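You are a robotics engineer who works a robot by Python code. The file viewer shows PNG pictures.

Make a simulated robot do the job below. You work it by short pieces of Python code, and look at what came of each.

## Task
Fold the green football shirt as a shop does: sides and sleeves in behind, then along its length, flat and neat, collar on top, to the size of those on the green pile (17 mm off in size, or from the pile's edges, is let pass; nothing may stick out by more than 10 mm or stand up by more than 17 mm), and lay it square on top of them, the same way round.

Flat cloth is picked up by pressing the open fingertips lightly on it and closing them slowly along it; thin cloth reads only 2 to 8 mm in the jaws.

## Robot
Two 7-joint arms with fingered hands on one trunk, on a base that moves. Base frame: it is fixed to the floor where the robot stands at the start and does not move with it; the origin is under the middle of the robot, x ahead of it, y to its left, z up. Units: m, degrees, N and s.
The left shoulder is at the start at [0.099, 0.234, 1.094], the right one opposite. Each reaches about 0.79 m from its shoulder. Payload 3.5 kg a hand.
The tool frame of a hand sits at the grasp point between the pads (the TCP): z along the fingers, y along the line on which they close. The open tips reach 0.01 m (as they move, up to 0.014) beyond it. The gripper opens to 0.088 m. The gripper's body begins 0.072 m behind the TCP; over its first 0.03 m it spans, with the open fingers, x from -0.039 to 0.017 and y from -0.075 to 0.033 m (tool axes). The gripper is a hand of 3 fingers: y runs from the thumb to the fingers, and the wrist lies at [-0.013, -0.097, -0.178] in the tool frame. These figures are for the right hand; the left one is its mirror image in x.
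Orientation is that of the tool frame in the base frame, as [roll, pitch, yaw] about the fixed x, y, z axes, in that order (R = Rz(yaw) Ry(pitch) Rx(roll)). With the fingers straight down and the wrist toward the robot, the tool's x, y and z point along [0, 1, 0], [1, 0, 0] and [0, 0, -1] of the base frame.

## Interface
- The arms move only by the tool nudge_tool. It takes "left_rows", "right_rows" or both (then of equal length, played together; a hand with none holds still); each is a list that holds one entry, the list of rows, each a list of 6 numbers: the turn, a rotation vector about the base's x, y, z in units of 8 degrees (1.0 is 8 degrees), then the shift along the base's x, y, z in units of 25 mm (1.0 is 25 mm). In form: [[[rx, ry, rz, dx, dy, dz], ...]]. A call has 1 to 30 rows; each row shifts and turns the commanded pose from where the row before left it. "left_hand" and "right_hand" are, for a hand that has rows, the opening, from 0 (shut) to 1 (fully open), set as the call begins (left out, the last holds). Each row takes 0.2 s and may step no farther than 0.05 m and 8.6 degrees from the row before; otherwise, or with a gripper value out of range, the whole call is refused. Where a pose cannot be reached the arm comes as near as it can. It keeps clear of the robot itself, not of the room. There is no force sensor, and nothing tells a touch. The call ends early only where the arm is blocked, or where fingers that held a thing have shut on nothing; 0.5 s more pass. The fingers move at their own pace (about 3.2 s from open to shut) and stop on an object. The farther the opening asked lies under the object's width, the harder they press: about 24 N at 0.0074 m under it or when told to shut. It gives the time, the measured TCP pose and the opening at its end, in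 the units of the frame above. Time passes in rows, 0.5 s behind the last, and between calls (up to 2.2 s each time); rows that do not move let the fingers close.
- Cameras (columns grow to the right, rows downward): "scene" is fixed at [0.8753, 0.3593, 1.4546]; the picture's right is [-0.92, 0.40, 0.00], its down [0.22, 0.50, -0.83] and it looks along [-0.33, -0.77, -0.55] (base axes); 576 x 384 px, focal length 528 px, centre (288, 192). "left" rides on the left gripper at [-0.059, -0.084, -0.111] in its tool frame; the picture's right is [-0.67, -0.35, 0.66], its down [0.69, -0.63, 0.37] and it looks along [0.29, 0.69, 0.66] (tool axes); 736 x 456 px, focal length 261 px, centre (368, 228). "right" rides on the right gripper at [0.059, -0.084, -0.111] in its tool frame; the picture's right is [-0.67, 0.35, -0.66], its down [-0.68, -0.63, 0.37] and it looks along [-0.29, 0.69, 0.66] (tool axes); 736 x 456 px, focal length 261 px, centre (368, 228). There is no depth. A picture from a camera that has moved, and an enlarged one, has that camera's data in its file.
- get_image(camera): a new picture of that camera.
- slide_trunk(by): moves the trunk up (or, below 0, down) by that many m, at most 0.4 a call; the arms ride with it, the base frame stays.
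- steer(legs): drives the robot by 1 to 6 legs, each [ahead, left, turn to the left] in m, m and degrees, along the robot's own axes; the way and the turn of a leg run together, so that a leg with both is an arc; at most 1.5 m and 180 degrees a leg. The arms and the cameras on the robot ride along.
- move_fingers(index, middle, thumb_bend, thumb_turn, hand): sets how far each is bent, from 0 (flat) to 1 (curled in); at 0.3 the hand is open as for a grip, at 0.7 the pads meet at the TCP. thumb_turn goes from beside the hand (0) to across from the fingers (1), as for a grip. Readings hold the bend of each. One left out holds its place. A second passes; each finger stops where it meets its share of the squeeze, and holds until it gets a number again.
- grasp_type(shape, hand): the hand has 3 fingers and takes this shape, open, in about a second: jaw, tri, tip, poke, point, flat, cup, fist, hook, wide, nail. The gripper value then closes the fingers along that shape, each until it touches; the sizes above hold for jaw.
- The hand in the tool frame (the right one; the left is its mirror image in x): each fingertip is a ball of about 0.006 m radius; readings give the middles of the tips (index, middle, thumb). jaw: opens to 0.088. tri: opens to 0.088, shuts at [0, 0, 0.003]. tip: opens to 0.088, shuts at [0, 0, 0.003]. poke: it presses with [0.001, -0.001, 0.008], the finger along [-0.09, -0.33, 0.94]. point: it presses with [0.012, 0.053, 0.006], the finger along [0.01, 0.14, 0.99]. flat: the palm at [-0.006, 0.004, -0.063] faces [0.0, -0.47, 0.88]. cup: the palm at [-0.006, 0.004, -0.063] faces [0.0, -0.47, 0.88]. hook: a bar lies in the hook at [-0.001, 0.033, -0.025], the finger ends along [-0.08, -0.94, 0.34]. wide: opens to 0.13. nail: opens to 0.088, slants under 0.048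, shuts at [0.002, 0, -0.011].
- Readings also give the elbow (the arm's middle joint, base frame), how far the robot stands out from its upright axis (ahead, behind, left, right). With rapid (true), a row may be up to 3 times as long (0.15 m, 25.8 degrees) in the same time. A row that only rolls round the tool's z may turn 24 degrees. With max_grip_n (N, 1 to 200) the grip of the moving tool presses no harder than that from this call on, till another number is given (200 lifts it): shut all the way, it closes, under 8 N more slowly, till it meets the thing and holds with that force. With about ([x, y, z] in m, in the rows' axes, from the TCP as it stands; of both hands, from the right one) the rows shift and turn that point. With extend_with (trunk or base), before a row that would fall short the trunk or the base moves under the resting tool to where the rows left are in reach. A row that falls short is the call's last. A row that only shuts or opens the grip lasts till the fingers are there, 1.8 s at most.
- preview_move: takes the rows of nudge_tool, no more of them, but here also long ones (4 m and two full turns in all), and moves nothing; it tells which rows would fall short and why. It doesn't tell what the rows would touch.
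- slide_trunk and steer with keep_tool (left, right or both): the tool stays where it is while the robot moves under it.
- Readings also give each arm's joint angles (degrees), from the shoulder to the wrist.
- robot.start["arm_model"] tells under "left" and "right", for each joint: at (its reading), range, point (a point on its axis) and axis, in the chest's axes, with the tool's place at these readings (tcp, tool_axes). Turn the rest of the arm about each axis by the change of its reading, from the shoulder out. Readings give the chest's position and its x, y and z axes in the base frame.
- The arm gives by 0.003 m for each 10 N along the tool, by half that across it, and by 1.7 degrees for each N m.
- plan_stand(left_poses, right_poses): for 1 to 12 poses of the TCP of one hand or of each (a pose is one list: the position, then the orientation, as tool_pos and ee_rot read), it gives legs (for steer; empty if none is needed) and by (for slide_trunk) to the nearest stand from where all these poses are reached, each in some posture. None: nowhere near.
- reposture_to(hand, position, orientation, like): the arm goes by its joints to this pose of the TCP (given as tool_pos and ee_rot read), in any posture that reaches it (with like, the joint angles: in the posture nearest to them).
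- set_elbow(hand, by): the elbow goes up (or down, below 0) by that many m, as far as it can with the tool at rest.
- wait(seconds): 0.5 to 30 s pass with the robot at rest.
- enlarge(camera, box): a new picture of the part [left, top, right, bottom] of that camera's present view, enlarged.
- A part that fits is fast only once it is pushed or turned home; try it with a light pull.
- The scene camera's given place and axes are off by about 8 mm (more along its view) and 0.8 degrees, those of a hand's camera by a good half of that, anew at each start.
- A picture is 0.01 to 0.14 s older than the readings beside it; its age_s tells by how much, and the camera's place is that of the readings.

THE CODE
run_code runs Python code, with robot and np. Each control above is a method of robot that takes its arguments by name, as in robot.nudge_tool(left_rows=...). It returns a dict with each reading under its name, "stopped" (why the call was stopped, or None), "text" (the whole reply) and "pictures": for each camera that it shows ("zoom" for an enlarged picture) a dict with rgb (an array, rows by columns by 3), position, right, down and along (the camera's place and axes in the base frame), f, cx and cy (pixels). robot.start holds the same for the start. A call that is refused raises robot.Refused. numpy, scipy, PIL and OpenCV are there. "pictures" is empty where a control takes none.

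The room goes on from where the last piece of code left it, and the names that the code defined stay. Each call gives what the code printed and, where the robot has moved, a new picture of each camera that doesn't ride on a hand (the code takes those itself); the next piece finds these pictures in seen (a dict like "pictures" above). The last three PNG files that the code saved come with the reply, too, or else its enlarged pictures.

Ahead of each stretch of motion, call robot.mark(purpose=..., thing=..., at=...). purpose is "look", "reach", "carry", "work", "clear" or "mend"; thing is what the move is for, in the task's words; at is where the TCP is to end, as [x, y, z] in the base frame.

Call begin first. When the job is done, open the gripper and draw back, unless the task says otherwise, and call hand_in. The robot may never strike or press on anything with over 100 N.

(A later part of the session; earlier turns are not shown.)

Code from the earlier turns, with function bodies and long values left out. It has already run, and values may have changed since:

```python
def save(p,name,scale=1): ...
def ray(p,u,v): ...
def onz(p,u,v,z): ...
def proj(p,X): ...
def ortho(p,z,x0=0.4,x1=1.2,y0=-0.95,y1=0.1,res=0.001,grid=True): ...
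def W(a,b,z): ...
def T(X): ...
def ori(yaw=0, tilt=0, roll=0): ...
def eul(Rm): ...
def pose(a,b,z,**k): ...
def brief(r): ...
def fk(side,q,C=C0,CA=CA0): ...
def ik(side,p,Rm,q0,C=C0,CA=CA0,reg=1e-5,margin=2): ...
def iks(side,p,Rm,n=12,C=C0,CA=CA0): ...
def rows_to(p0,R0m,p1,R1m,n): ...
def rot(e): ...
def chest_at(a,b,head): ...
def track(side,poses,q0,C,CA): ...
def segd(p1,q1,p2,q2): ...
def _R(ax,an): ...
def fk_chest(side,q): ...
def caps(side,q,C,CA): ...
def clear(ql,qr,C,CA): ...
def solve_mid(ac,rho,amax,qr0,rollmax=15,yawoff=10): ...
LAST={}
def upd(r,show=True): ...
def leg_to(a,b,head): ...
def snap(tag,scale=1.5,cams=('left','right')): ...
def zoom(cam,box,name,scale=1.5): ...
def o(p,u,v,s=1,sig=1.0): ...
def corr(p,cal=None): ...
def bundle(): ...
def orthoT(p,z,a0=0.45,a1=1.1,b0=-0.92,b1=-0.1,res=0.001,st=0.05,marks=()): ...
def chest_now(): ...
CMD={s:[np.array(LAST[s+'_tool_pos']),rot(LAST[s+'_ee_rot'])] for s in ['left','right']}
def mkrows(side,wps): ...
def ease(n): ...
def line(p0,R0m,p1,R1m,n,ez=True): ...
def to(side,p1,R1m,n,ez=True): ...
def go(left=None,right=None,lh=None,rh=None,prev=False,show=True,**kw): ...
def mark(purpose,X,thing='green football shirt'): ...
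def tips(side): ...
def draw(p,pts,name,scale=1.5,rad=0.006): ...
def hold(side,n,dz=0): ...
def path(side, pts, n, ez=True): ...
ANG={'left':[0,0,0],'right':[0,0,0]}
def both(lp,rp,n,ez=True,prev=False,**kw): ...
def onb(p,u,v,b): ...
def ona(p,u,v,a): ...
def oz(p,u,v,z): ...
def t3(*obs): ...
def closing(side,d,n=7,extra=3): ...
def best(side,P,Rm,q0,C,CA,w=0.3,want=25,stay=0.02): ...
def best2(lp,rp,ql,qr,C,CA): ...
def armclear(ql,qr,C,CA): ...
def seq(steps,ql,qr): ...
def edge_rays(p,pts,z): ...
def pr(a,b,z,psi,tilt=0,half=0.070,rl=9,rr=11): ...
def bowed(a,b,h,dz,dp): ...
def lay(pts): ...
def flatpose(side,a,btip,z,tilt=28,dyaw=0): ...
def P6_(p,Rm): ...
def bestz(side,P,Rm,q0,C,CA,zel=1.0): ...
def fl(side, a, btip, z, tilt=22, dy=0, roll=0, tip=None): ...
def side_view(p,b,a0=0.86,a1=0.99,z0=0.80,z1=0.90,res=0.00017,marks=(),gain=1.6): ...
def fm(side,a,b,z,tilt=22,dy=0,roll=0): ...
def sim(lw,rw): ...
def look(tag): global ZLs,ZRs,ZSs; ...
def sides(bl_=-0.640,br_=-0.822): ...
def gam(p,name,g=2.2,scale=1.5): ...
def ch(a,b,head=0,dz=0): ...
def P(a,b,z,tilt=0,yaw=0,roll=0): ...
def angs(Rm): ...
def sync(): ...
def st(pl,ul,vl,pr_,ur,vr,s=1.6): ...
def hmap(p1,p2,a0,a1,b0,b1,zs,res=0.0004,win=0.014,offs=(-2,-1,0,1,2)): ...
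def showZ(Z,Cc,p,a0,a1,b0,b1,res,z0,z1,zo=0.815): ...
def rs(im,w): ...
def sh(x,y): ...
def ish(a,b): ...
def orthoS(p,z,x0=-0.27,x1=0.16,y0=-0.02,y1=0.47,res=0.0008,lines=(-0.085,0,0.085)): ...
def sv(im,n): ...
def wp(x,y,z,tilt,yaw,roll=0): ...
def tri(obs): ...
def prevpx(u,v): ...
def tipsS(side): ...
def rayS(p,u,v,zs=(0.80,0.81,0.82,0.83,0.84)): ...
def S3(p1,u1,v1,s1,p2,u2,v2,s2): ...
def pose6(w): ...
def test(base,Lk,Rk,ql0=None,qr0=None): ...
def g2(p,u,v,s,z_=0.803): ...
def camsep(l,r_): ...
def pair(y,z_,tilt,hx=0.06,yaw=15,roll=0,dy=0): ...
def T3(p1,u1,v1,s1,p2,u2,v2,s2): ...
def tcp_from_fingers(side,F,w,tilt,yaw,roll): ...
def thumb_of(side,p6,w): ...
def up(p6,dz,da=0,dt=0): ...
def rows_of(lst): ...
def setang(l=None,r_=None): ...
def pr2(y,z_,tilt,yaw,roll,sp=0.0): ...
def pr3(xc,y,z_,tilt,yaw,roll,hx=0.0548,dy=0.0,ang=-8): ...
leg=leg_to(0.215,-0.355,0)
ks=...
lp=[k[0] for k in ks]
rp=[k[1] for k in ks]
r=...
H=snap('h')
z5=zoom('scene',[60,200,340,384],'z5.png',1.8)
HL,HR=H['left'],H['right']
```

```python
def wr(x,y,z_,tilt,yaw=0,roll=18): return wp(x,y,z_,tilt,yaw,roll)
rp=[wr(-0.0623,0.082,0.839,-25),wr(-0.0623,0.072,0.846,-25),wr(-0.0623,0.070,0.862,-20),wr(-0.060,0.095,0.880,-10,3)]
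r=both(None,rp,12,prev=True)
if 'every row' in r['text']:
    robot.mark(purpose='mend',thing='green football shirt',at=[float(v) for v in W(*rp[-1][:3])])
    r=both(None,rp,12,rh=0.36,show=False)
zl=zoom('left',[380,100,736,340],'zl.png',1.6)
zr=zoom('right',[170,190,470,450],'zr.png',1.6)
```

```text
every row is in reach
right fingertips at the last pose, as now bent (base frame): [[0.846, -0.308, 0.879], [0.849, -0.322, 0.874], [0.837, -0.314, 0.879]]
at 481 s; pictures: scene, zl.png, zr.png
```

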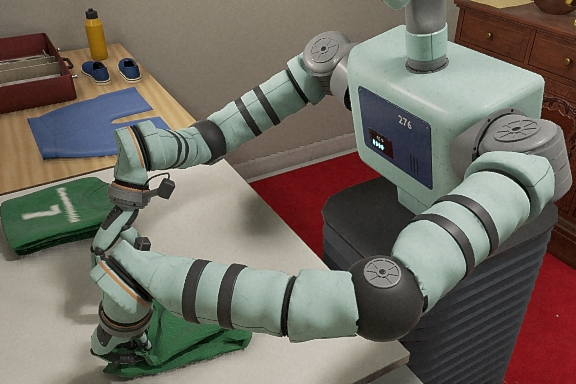

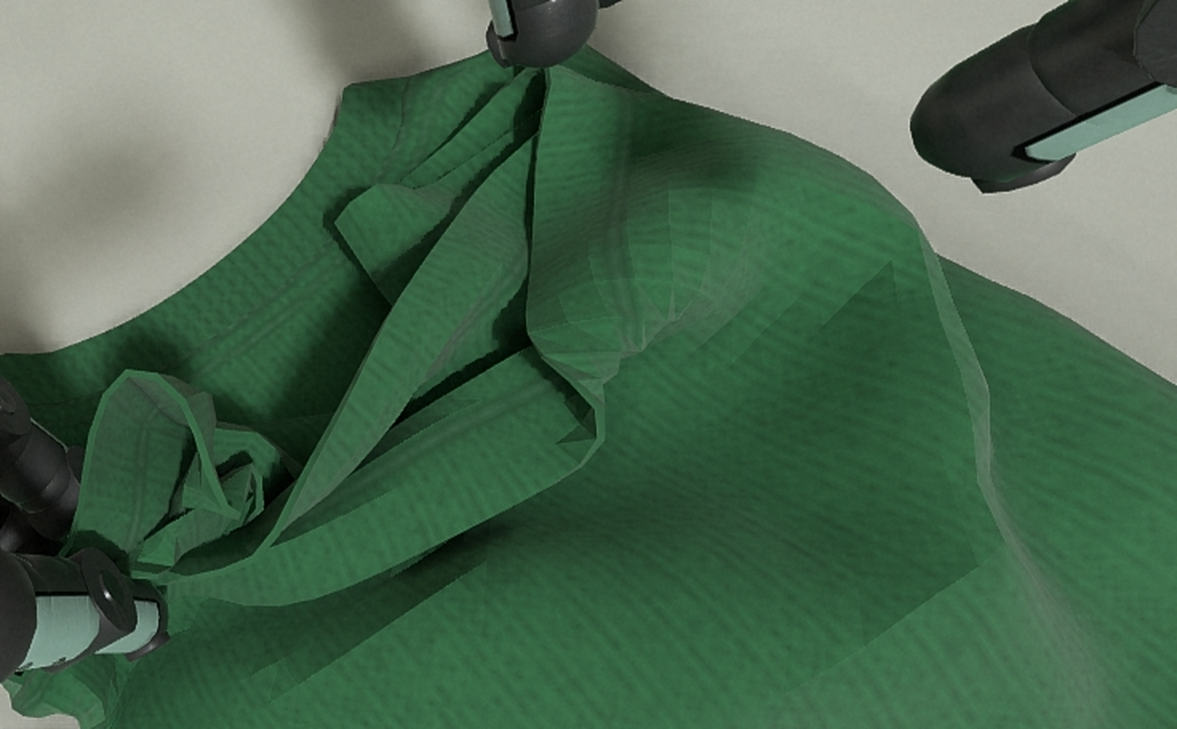

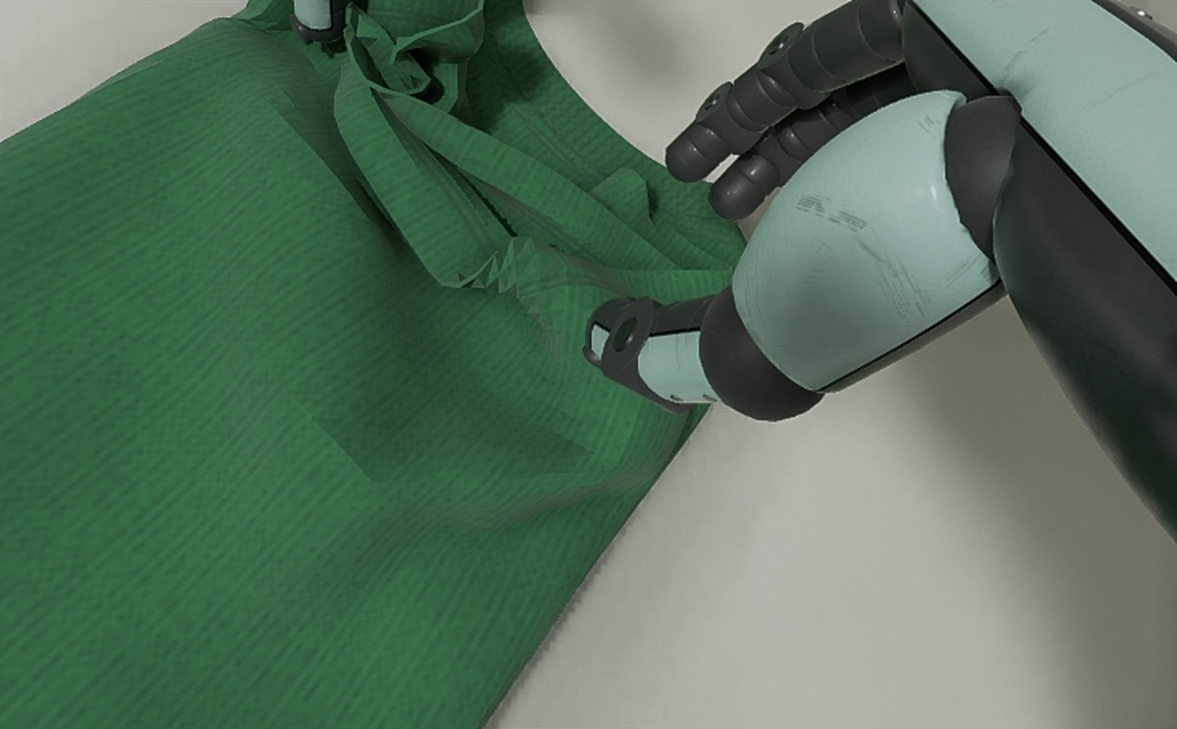

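```python
for nm,a1,a2 in [('kink',(590,460),(452,285)),('lobe',(528,335),(515,238)),('bandmid',(285,607),(335,120)),('flapc',(340,215),(630,168)),('inner0',(265,548),(372,88)),('ridge',(985,480),(490,520)),('r2',(920,225),(660,470))]:
    print(nm,S3(zl,*a1,1.6,zr,*a2,1.6))
for u,v in [(550,68),(535,200),(528,270),(345,88),(585,45)]: print((u,v),rayS(zl,u/1.6,v/1.6,(0.803,0.82,0.83,0.84)))
for u,v in [(730,270),(610,270),(560,252)]: print('r',(u,v),rayS(zr,u/1.6,v/1.6,(0.82,0.83,0.84)))
print(tipsS('right'),tipsS('left'))
```

```text
kink ([-0.0259, 0.1238, 0.8318], [[-0.4, -1.3], [-0.9, 0.3]])
lobe ([-0.0299, 0.1052, 0.8391], [[2.5, 7.0], [4.6, -2.0]])
bandmid ([0.027, 0.113, 0.8267], [[0.2, 1.0], [0.7, -0.1]])
flapc ([-0.0344, 0.0603, 0.8143], [[-0.3, -0.8], [-0.5, 0.3]])
inner0 ([0.0235, 0.1038, 0.8384], [[0.3, 1.3], [0.9, -0.2]])
ridge ([-0.0673, 0.1561, 0.8283], [[-5.3, -18.1], [-12.8, 4.3]])
r2 ([-0.0914, 0.1244, 0.8305], [[-3.5, -14.4], [-9.3, 4.2]])
(550, 68) [(0.803, -0.093, 0.062), (0.82, -0.081, 0.066), (0.83, -0.074, 0.069), (0.84, -0.067, 0.072)]
(535, 200) [(0.803, -0.069, 0.082), (0.82, -0.059, 0.084), (0.83, -0.054, 0.086), (0.84, -0.048, 0.088)]
(528, 270) [(0.803, -0.057, 0.092), (0.82, -0.048, 0.094), (0.83, -0.043, 0.095), (0.84, -0.038, 0.096)]
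(345, 88) [(0.803, -0.061, 0.034), (0.82, -0.052, 0.042), (0.83, -0.047, 0.046), (0.84, -0.042, 0.05)]
(585, 45) [(0.803, -0.102, 0.063), (0.82, -0.089, 0.067), (0.83, -0.081, 0.07), (0.84, -0.074, 0.073)]
r (730, 270) [(0.82, -0.078, 0.065), (0.83, -0.076, 0.07), (0.84, -0.075, 0.074)]
r (610, 270) [(0.82, -0.052, 0.09), (0.83, -0.052, 0.093), (0.84, -0.052, 0.097)]
r (560, 252) [(0.82, -0.038, 0.096), (0.83, -0.039, 0.099), (0.84, -0.04, 0.102)]
[[-0.0496, 0.0749, 0.8743], [-0.0634, 0.0731, 0.8711], [-0.0646, 0.1176, 0.8822]] [[0.041, 0.0852, 0.8335], [0.055, 0.0848, 0.8285], [0.0478, 0.0967, 0.8363]]
at 481 s; pictures: none, as the robot has not moved
```

```python
def tcp_from_thumb(Tm,w,tilt,yaw,roll):
    a,b=sh(Tm[0],Tm[1]); Rm=ori(yaw,tilt,roll); X=T(W(a,b,Tm[2])-Rm@np.array([0,-(0.007+0.0437*w),0.003])); return (float(X[0]),float(X[1]),float(X[2]),tilt,yaw,roll)
g=tcp_from_thumb((-0.024,0.141,0.836),0.48,6,0,22)
print(g,ish(*g[:2]),camsep((*T(CMD['left'][0]),*ANG['left']),g))
r=both(None,[up(g,0.022,0.004,-4),g],8,prev=True)
if 'every row' in r['text']:
    robot.mark(purpose='mend',thing='green football shirt',at=[float(v) for v in W(*g[:3])])
    r=both(None,[up(g,0.022,0.004,-4),g],8,rh=0.48,show=False)
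    print(r['stopped'],tipsS('right'))
zl=zoom('left',[380,100,736,380],'zl.png',1.6)
```

```text
(0.7945135100494893, -0.3647710803838584, 0.8416906022215717, 6, 0, 22) [-0.0208  0.1136] (0.115, array([ 0.804, -0.316,  0.984]), array([ 0.834, -0.232,  1.027]), 0.263)
every row is in reach
right fingertips at the last pose, as now bent (base frame): [[0.852, -0.265, 0.842], [0.854, -0.278, 0.838], [0.808, -0.275, 0.837]]
None [[-0.0111, 0.0879, 0.8435], [-0.0243, 0.085, 0.8384], [-0.0244, 0.141, 0.8361]]
at 483 s; pictures: scene, zl.png
```

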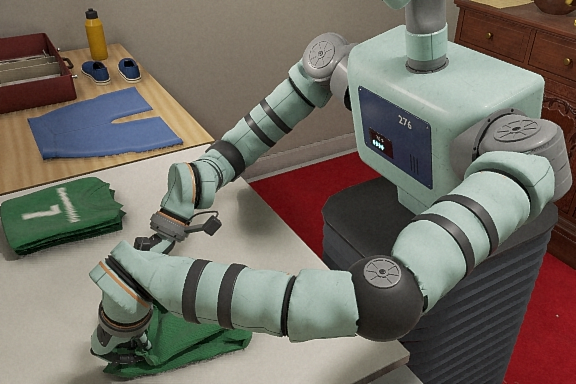

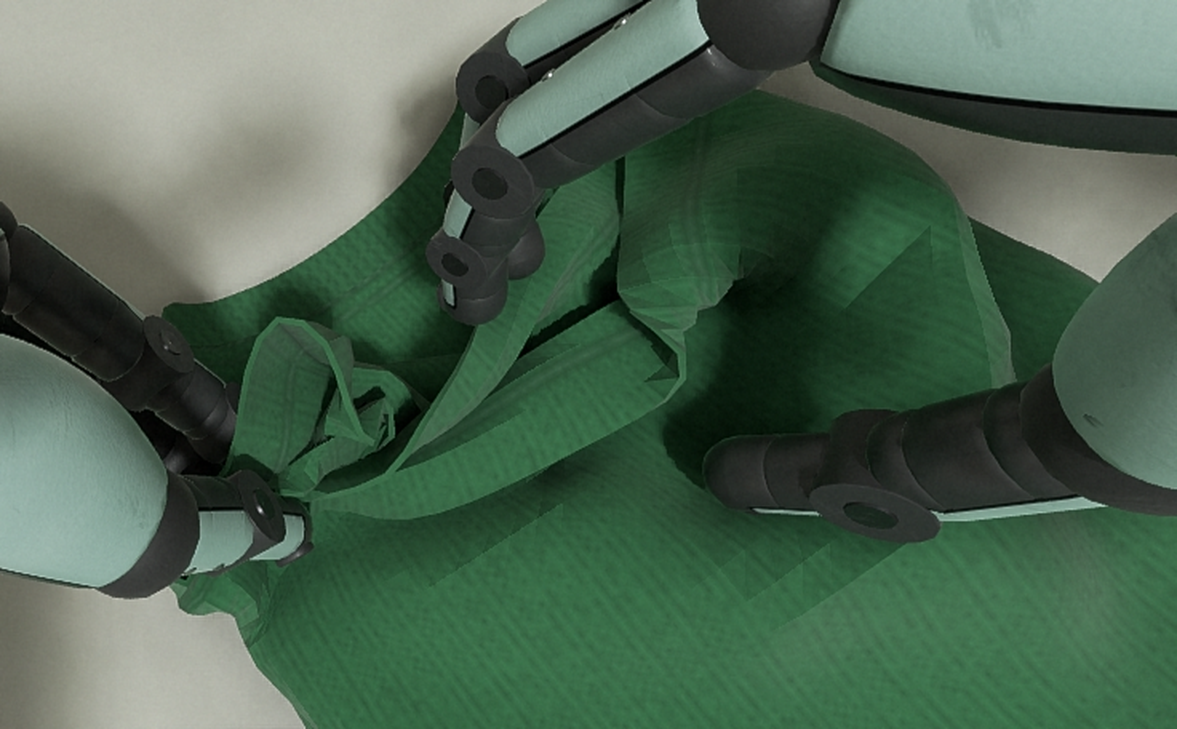

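```python
lst=[]
for k in range(1,12):
    w=max(0,0.48-0.0625*k); f=1-w/0.48
    lst.append(tcp_from_thumb((-0.024-0.002*f,0.141-0.044*f,0.8355+0.004*np.sin(np.pi*min(1,f*0.8))),w,6,0,22))
for y_,z_,t_ in [(0.092,0.838,3),(0.086,0.837,-1),(0.080,0.836,-5),(0.077,0.835,-8)]:
    lst.append(tcp_from_thumb((-0.028,y_,z_),0,t_,0,22))
robot.mark(purpose='mend',thing='green football shirt',at=[float(v) for v in W(*lst[-1][:3])])
r=go(right=rows_of(lst),rh=0,show=False); setang(None,lst[-1]); print(r['stopped'],tipsS('right'))
zl=zoom('left',[340,80,736,420],'zl.png',1.6)
zr=zoom('right',[100,150,470,450],'zr.png',1.6)
```

```text
None [[-0.0222, 0.0705, 0.8363], [-0.0355, 0.0712, 0.8316], [-0.0288, 0.0668, 0.8351]]
at 488 s; pictures: scene, zl.png, zr.png
```

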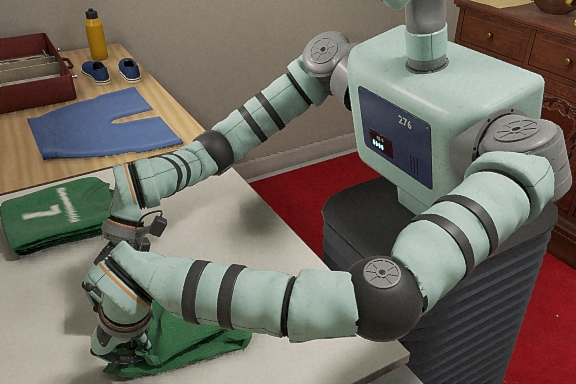

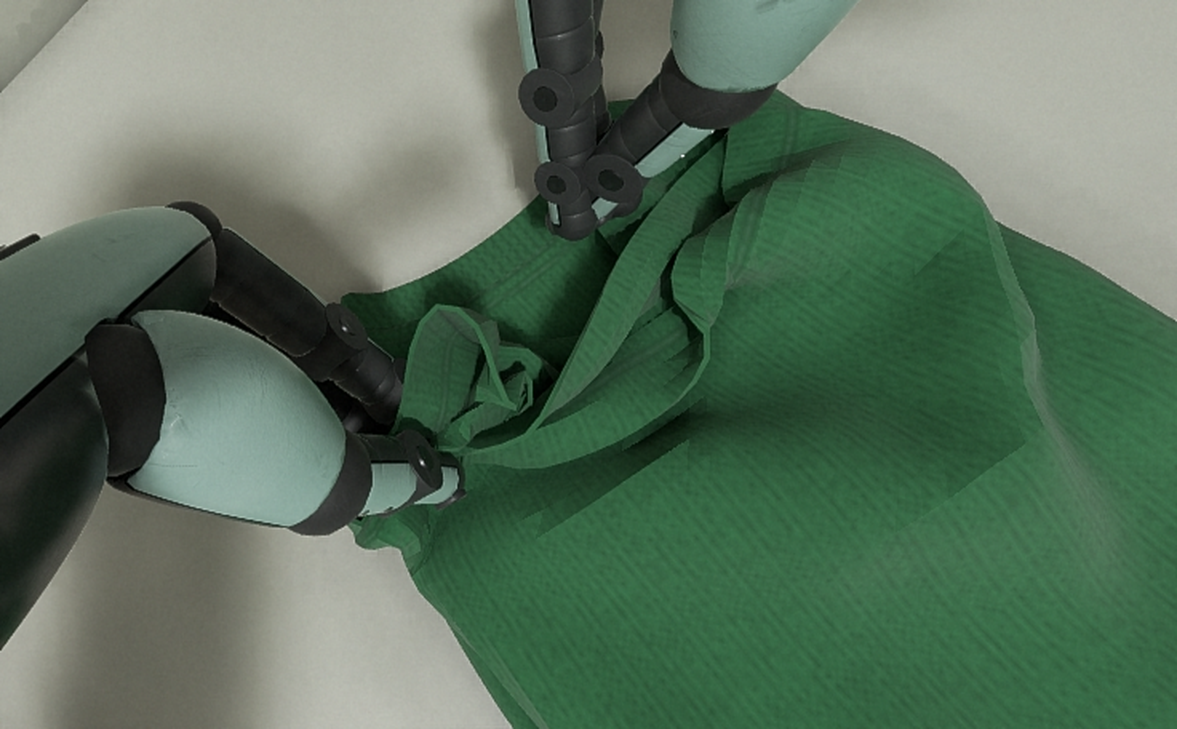

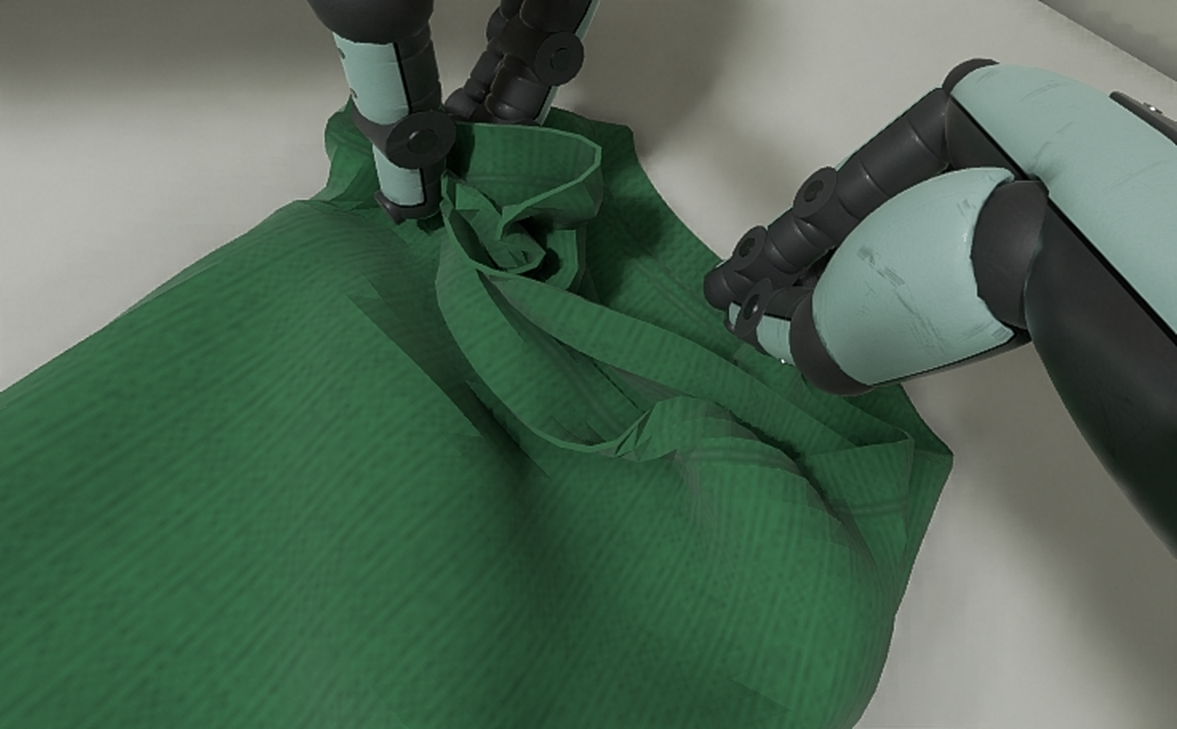

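```python
l0=ish(*T(CMD['left'][0])[:2]); print(l0)
lp=[wp(0.047,0.079,0.839,-25,-16,-18),wp(0.047,0.068,0.846,-25,-16,-18),wp(0.048,0.062,0.861,-22,-16,-18),wp(0.052,0.066,0.892,-15,-16,-16)]
rp=[wr(-0.032,0.070,0.848,-10,0,22),wr(-0.045,0.068,0.866,-12,0,20),wr(-0.065,0.067,0.883,-14,0,18),wr(-0.078,0.066,0.892,-15,0,16)]
r=both(lp,rp,12,prev=True)
if 'every row' in r['text']:
    robot.mark(purpose='clear',thing='green football shirt',at=[float(v) for v in W(*lp[-1][:3])])
    r=both(lp,rp,12,lh=0.5,rh=0.5,show=False)
H=snap('h')
z5=zoom('scene',[60,260,280,384],'z5.png',1.8)
```

```text
[0.0473 0.0855]
every row is in reach
left fingertips at the last pose, as now bent (base frame): [[0.882, -0.208, 0.89], [0.884, -0.194, 0.885], [0.871, -0.201, 0.89]]
right fingertips at the last pose, as now bent (base frame): [[0.877, -0.324, 0.89], [0.878, -0.341, 0.885], [0.875, -0.334, 0.892]]
at 493 s; pictures: scene, left_h.png, right_h.png, z5.png
```

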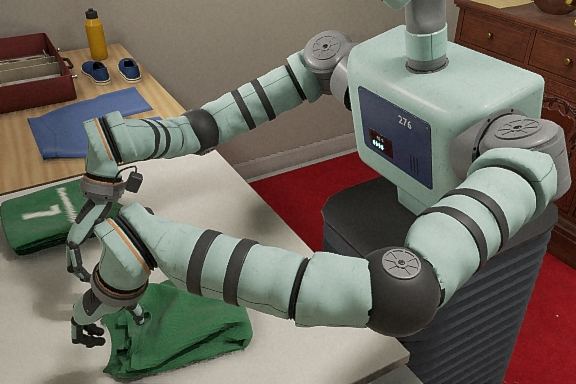

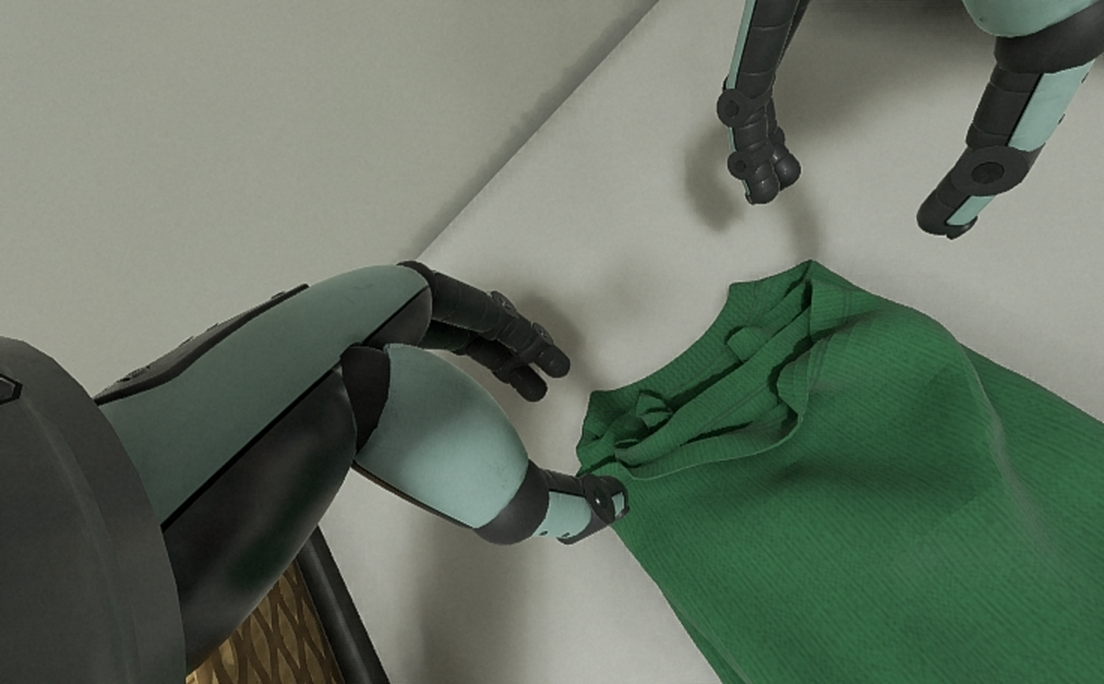

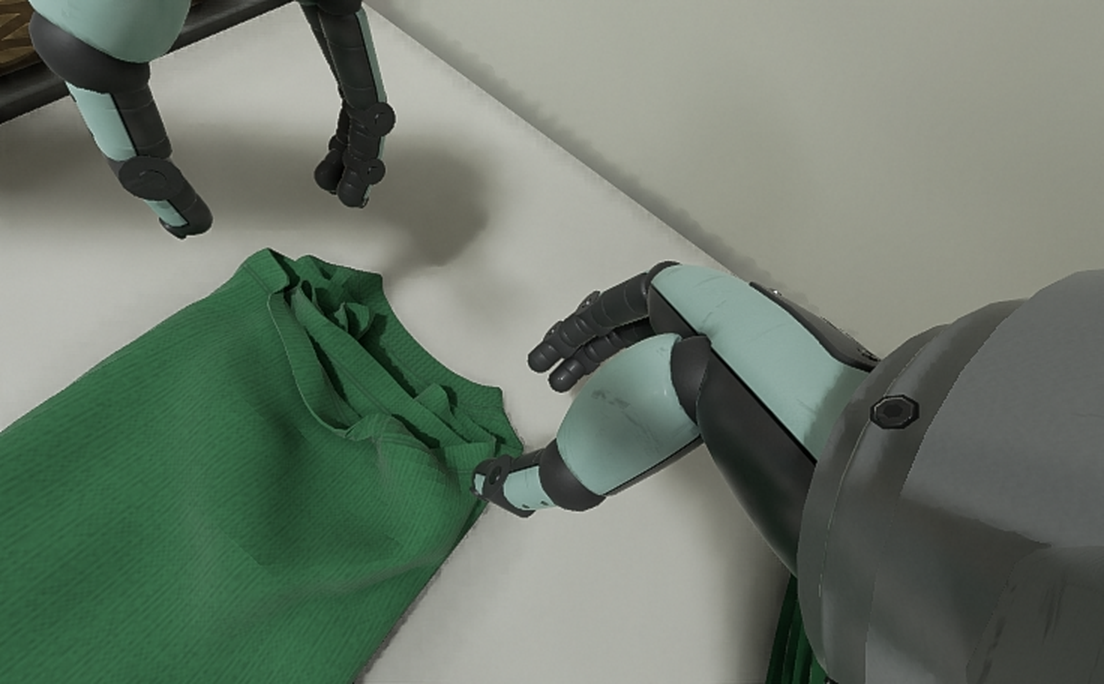

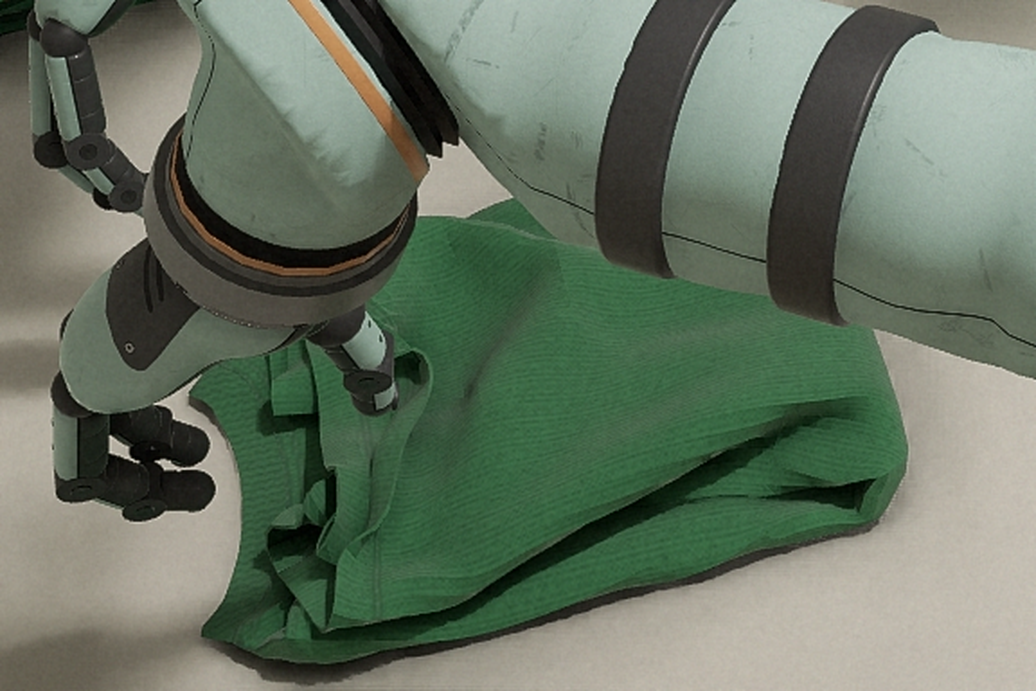

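```python
HL,HR=H['left'],H['right']
zs_=np.arange(0.798,0.856,0.001)
out=hmap(HL,HR,0.68,0.90,-0.46,-0.25,zs_)
print(type(out),len(out),[getattr(o,'shape',None) for o in out])
im=showZ(out[0],out[1],HL,0.68,0.90,-0.46,-0.25,0.0004,0.80,0.85)
print(type(im))
if im is not None: sv(im,'hm.png')
sv(orthoS(HL,0.822,x0=-0.13,x1=0.10,y0=0.01,y1=0.2,res=0.0003,lines=(-0.08,0,0.05)),'o1.png')
sv(orthoS(HR,0.822,x0=-0.13,x1=0.10,y0=0.01,y1=0.2,res=0.0003,lines=(-0.08,0,0.05)),'o2.png')
```

```text
<class 'tuple'> 3 [(550, 525), (550, 525), (58, 550, 525)]
<class 'numpy.ndarray'>
at 493 s; pictures: hm.png, o1.png, o2.png
```

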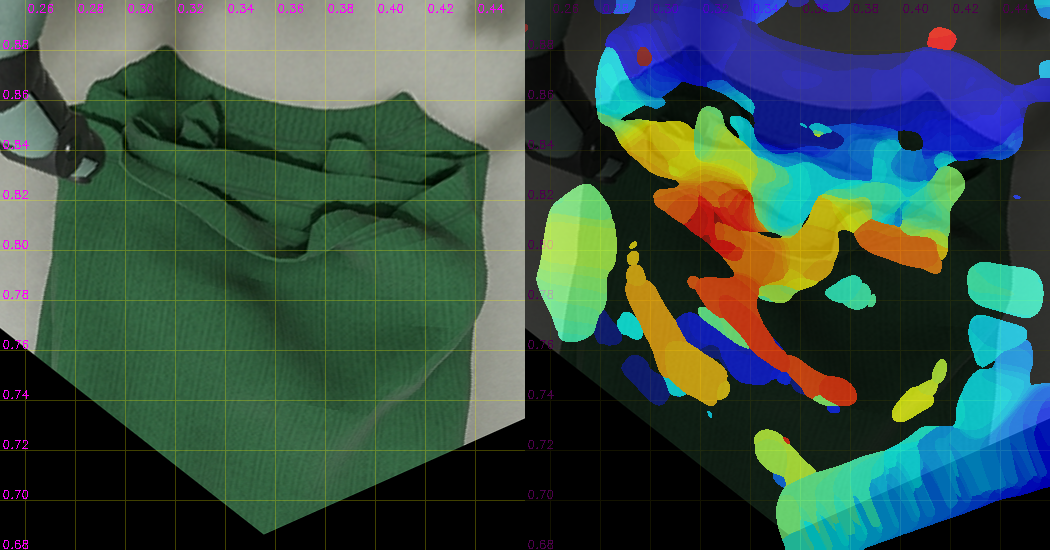

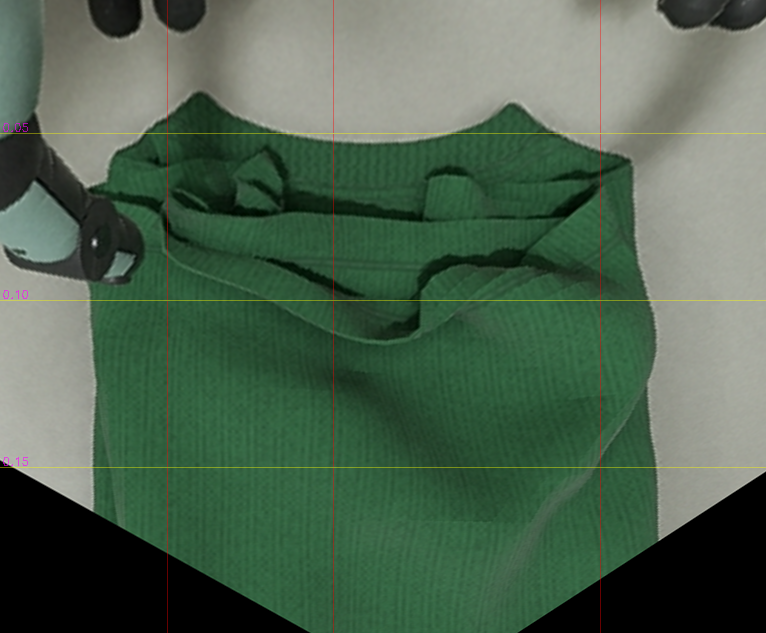

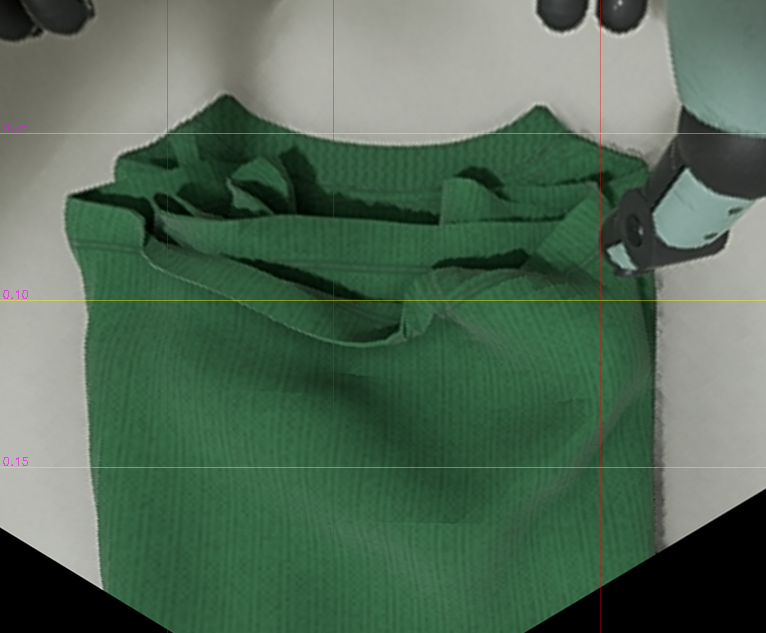

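```python
from scipy.optimize import brentq
def fing_low(side,p6,w):
    Rm=ori(p6[4],p6[3],p6[5]); s=1 if side=='right' else -1
    return [T(W(*p6[:3])+Rm@np.array([s*x_,0.0062+0.0437*w,0.003])) for x_ in (0.005,-0.009)]
def grip_pose(side,Tm,w,yaw,roll,tmin=-24):
    f=lambda t: min(x[2] for x in fing_low(side,tcp_from_thumb(Tm,w,t,yaw,roll),w))-0.8085
    t=tmin if f(tmin)>0 else brentq(f,tmin,10)
    return tcp_from_thumb(Tm,w,float(t),yaw,roll)
TL=(0.059,0.099,0.8205); TR=(-0.075,0.100,0.820)
w0=0.71
gl=grip_pose('left',TL,w0,-8-4,-11); gr=grip_pose('right',TR,w0,-8+4,11)
print(gl,gr,camsep(gl,gr))
for s_,g_ in (('left',gl),('right',gr)): print([np.round([*ish(*x[:2]),x[2]],4) for x in fing_low(s_,g_,w0)])
cl=[];cr=[]
for k in range(1,16):
    w=max(0.04,w0-0.0625*k); f=1-(w-0.04)/(w0-0.04)
    cl.append(grip_pose('left',(TL[0],TL[1]-0.003*f,TL[2]),w,-12-2*f,-11-3*f)); cr.append(grip_pose('right',(TR[0],TR[1]-0.003*f,TR[2]),w,-4+2*f,11+3*f))
print(np.round(cl,3)[:,[0,1,2,3]].tolist()); print(camsep(cl[-1],cr[-1]))
r=both([up(gl,0.035),gl]+cl[2::4],[up(gr,0.035),gr]+cr[2::4],20,prev=True)
```

```text
(0.8588077618814578, -0.295595119382963, 0.8182129931515566, -7.8658920205725815, -12, -11) (0.8374526214839207, -0.42366100888214814, 0.8179690742995159, -7.480584493490577, -4, 11) (0.066, array([ 0.786, -0.318,  0.949]), array([ 0.798, -0.235,  1.002]), 0.233)
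[array([0.0502, 0.0247, 0.8111]), array([0.0639, 0.0243, 0.8085])]
[array([-0.0636,  0.026 ,  0.8111]), array([-0.0773,  0.0251,  0.8085])]
[[0.856, -0.295, 0.818, -8.453], [0.854, -0.295, 0.818, -9.141], [0.852, -0.294, 0.818, -9.96], [0.849, -0.294, 0.818, -10.951], [0.847, -0.293, 0.818, -12.175], [0.844, -0.293, 0.818, -13.728], [0.842, -0.292, 0.818, -15.766], [0.84, -0.292, 0.818, -18.565], [0.837, -0.291, 0.818, -22.676], [0.835, -0.291, 0.819, -24.0], [0.833, -0.29, 0.82, -24.0], [0.833, -0.29, 0.82, -24.0], [0.833, -0.29, 0.82, -24.0], [0.833, -0.29, 0.82, -24.0], [0.833, -0.29, 0.82, -24.0]]
(0.079, array([ 0.8  , -0.313,  0.965]), array([ 0.828, -0.231,  1.014]), 0.248)
every row is in reach
left fingertips at the last pose, as now bent (base frame): [[0.885, -0.205, 0.807], [0.886, -0.19, 0.803], [0.834, -0.192, 0.829]]
right fingertips at the last pose, as now bent (base frame): [[0.879, -0.32, 0.806], [0.879, -0.334, 0.803], [0.827, -0.33, 0.828]]
at 493 s; pictures: scene
```

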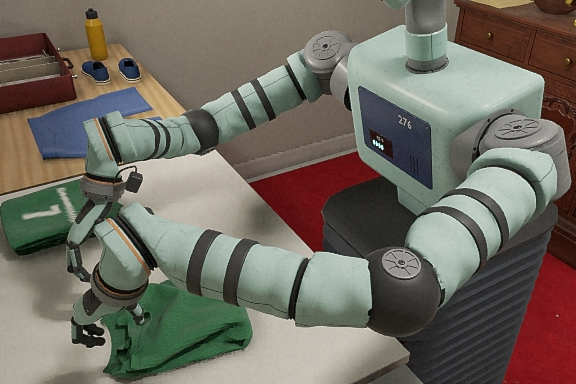

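```python
gl=grip_pose('left',TL,w0,-12,-13); gr=grip_pose('right',TR,w0,-4,13)
cl=[];cr=[]
for k in range(1,16):
    w=max(0.04,w0-0.0625*k); f=1-(w-0.04)/(w0-0.04)
    cl.append(grip_pose('left',(TL[0],TL[1]-0.003*f,TL[2]),w,-12-2*f,-13-1*f)); cr.append(grip_pose('right',(TR[0],TR[1]-0.003*f,TR[2]),w,-4+2*f,13+1*f))
print(camsep(gl,gr))
robot.mark(purpose='reach',thing='green football shirt',at=[float(v) for v in W(*gl[:3])])
r=both([up(gl,0.04),up(gl,0.015),gl],[up(gr,0.04),up(gr,0.015),gr],10,lh=w0,rh=w0,show=False)
print(r['stopped'],tipsS('left'),tipsS('right'))
H=snap('h')
```

```text
(0.075, array([ 0.786, -0.313,  0.95 ]), array([ 0.798, -0.229,  1.   ]), 0.246)
None [[0.0487, 0.0238, 0.8111], [0.0632, 0.0236, 0.8077], [0.0583, 0.0966, 0.8211]] [[-0.0633, 0.0253, 0.8116], [-0.0773, 0.0249, 0.8084], [-0.0751, 0.0979, 0.8192]]
at 497 s; pictures: scene, left_h.png, right_h.png
```

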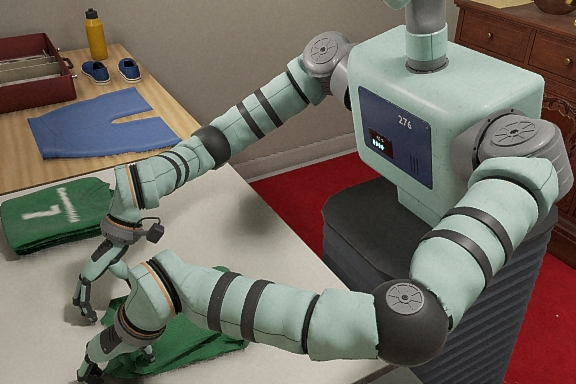

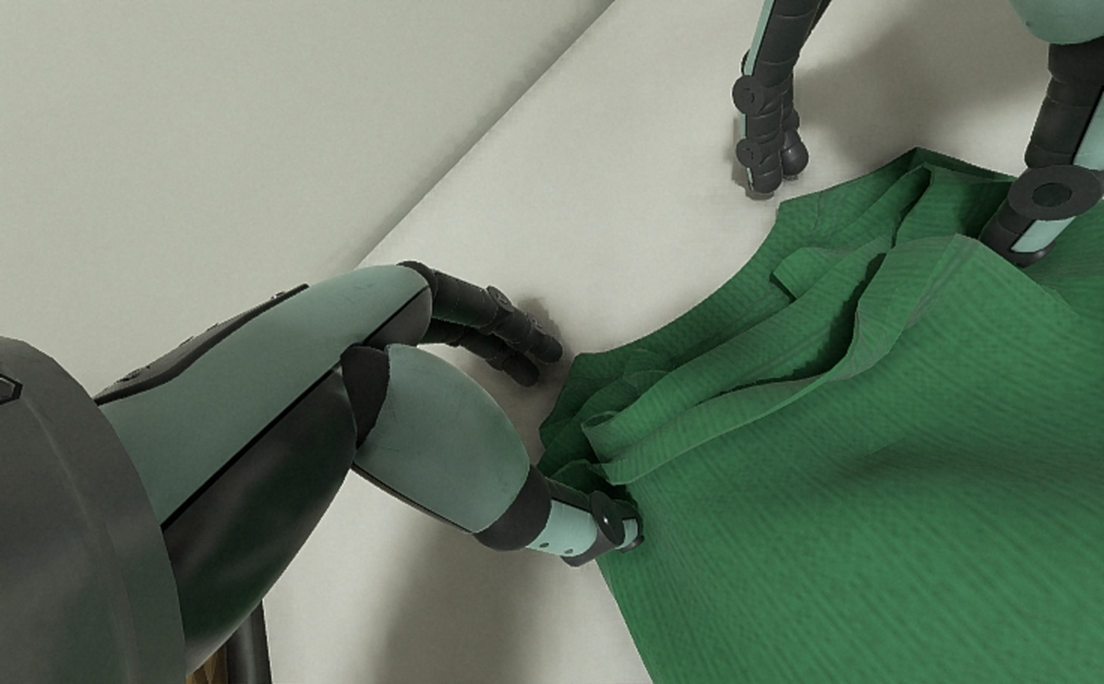

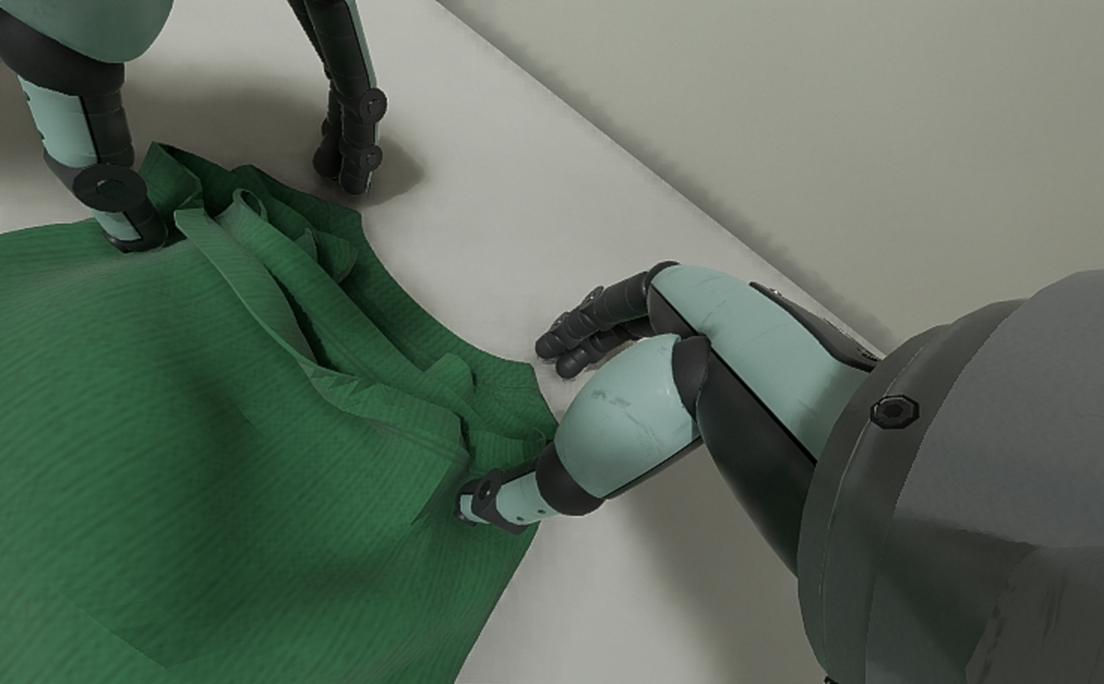

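```python
r=go(left=rows_of(cl[:6]),right=rows_of(cr[:6]),lh=w0-0.375,rh=w0-0.375,show=False); setang(cl[5],cr[5])
print(r['stopped'],tipsS('left'),tipsS('right'))
H=snap('h')
```

```text
None [[0.0517, 0.0651, 0.8162], [0.0649, 0.0621, 0.8119], [0.0592, 0.0841, 0.8202]] [[-0.0669, 0.0649, 0.814], [-0.08, 0.0625, 0.8106], [-0.0741, 0.085, 0.819]]
at 500 s; pictures: scene, left_h.png, right_h.png
```

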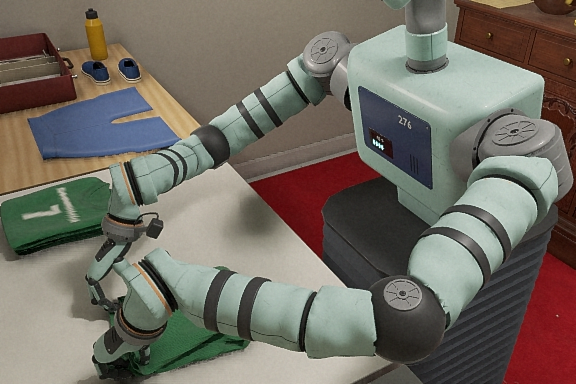

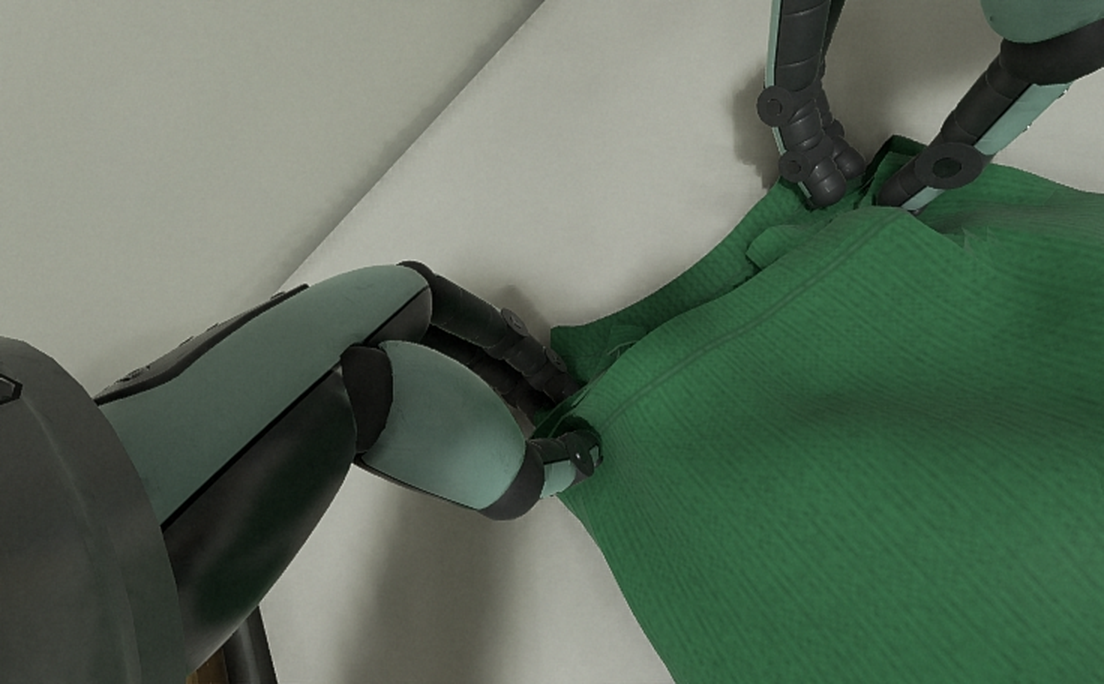

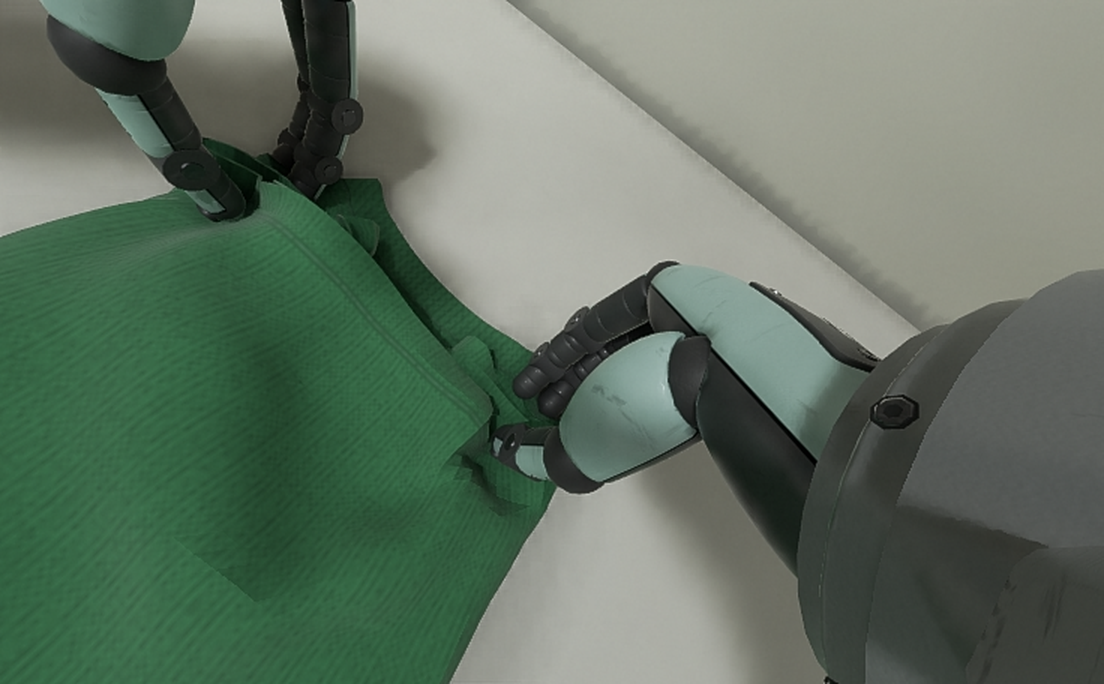

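```python
for k in ['left_gripper_width','right_gripper_width','left_bend','right_bend','left_fingertips','right_fingertips','left_shape']: print(k,LAST[k])
print(r['text'][:1500])
zl=zoom('left',[440,40,700,200],'zl.png',1.6)
zr=zoom('right',[70,50,300,200],'zr.png',1.6)
z5=zoom('scene',[70,320,170,384],'z5.png',1.6)
```

```text
left_gripper_width 0.0173
right_gripper_width 0.0176
left_bend [0.69, 0.65, 0.63, 1.0]
right_bend [0.67, 0.64, 0.63, 1.0]
left_fingertips [[-0.0048, 0.0099, 0.0011], [0.0091, 0.0128, 0.0016], [0.0012, -0.01, 0.0004]]
right_fingertips [[0.0049, 0.0119, 0.0021], [-0.0087, 0.0137, 0.002], [0.0, -0.0094, 0.0006]]
left_shape jaw
time: 498.9
left_tool_pos: [0.8734, -0.1961, 0.8185]
left_ee_rot: [-165.9, 13.2, 86.4]
left_gripper_width: 0.0173
left_shape: jaw
left_bend: [0.69, 0.65, 0.63, 1.0]
left_fingertips: [[-0.0048, 0.0099, 0.0011], [0.0091, 0.0128, 0.0016], [0.0012, -0.01, 0.0004]]
left_joint angles: [82.5, 39.3, -65.5, 73.3, 92.6, -72.3, 64.2]
left_elbow: [0.597, 0.039, 1.026]
right_tool_pos: [0.8663, -0.3266, 0.8175]
right_ee_rot: [-166.8, -13.3, 90.4]
right_gripper_width: 0.0176
right_shape: jaw
right_bend: [0.67, 0.64, 0.63, 1.0]
right_fingertips: [[0.0049, 0.0119, 0.0021], [-0.0087, 0.0137, 0.002], [0.0, -0.0094, 0.0006]]
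right_joint angles: [63.4, 27.6, -34.3, 84.7, 71.5, -102.2, 87.1]
right_elbow: [0.631, -0.596, 0.926]
left joints allow a turn about the tool's z of: [70.0, -80.0]
right joints allow a turn about the tool's z of: [70.0, -100.0]
trunk travel left (down, up): [-0.164, 0.29]
robot x, y, heading: [0.2542, -0.3288, 6.3]
stands out: [0.69, 0.25, 0.4, 0.38]
chest position: [0.2943, -0.3237, 1.0863]
chest axes: [[0.969, 0.1057, -0.2232], [-0.1084, 0.9941, 0.0], [0.2218, 0.0242, 0.9748]]
at 503 s; pictures: zl.png, zr.png, z5.png
```

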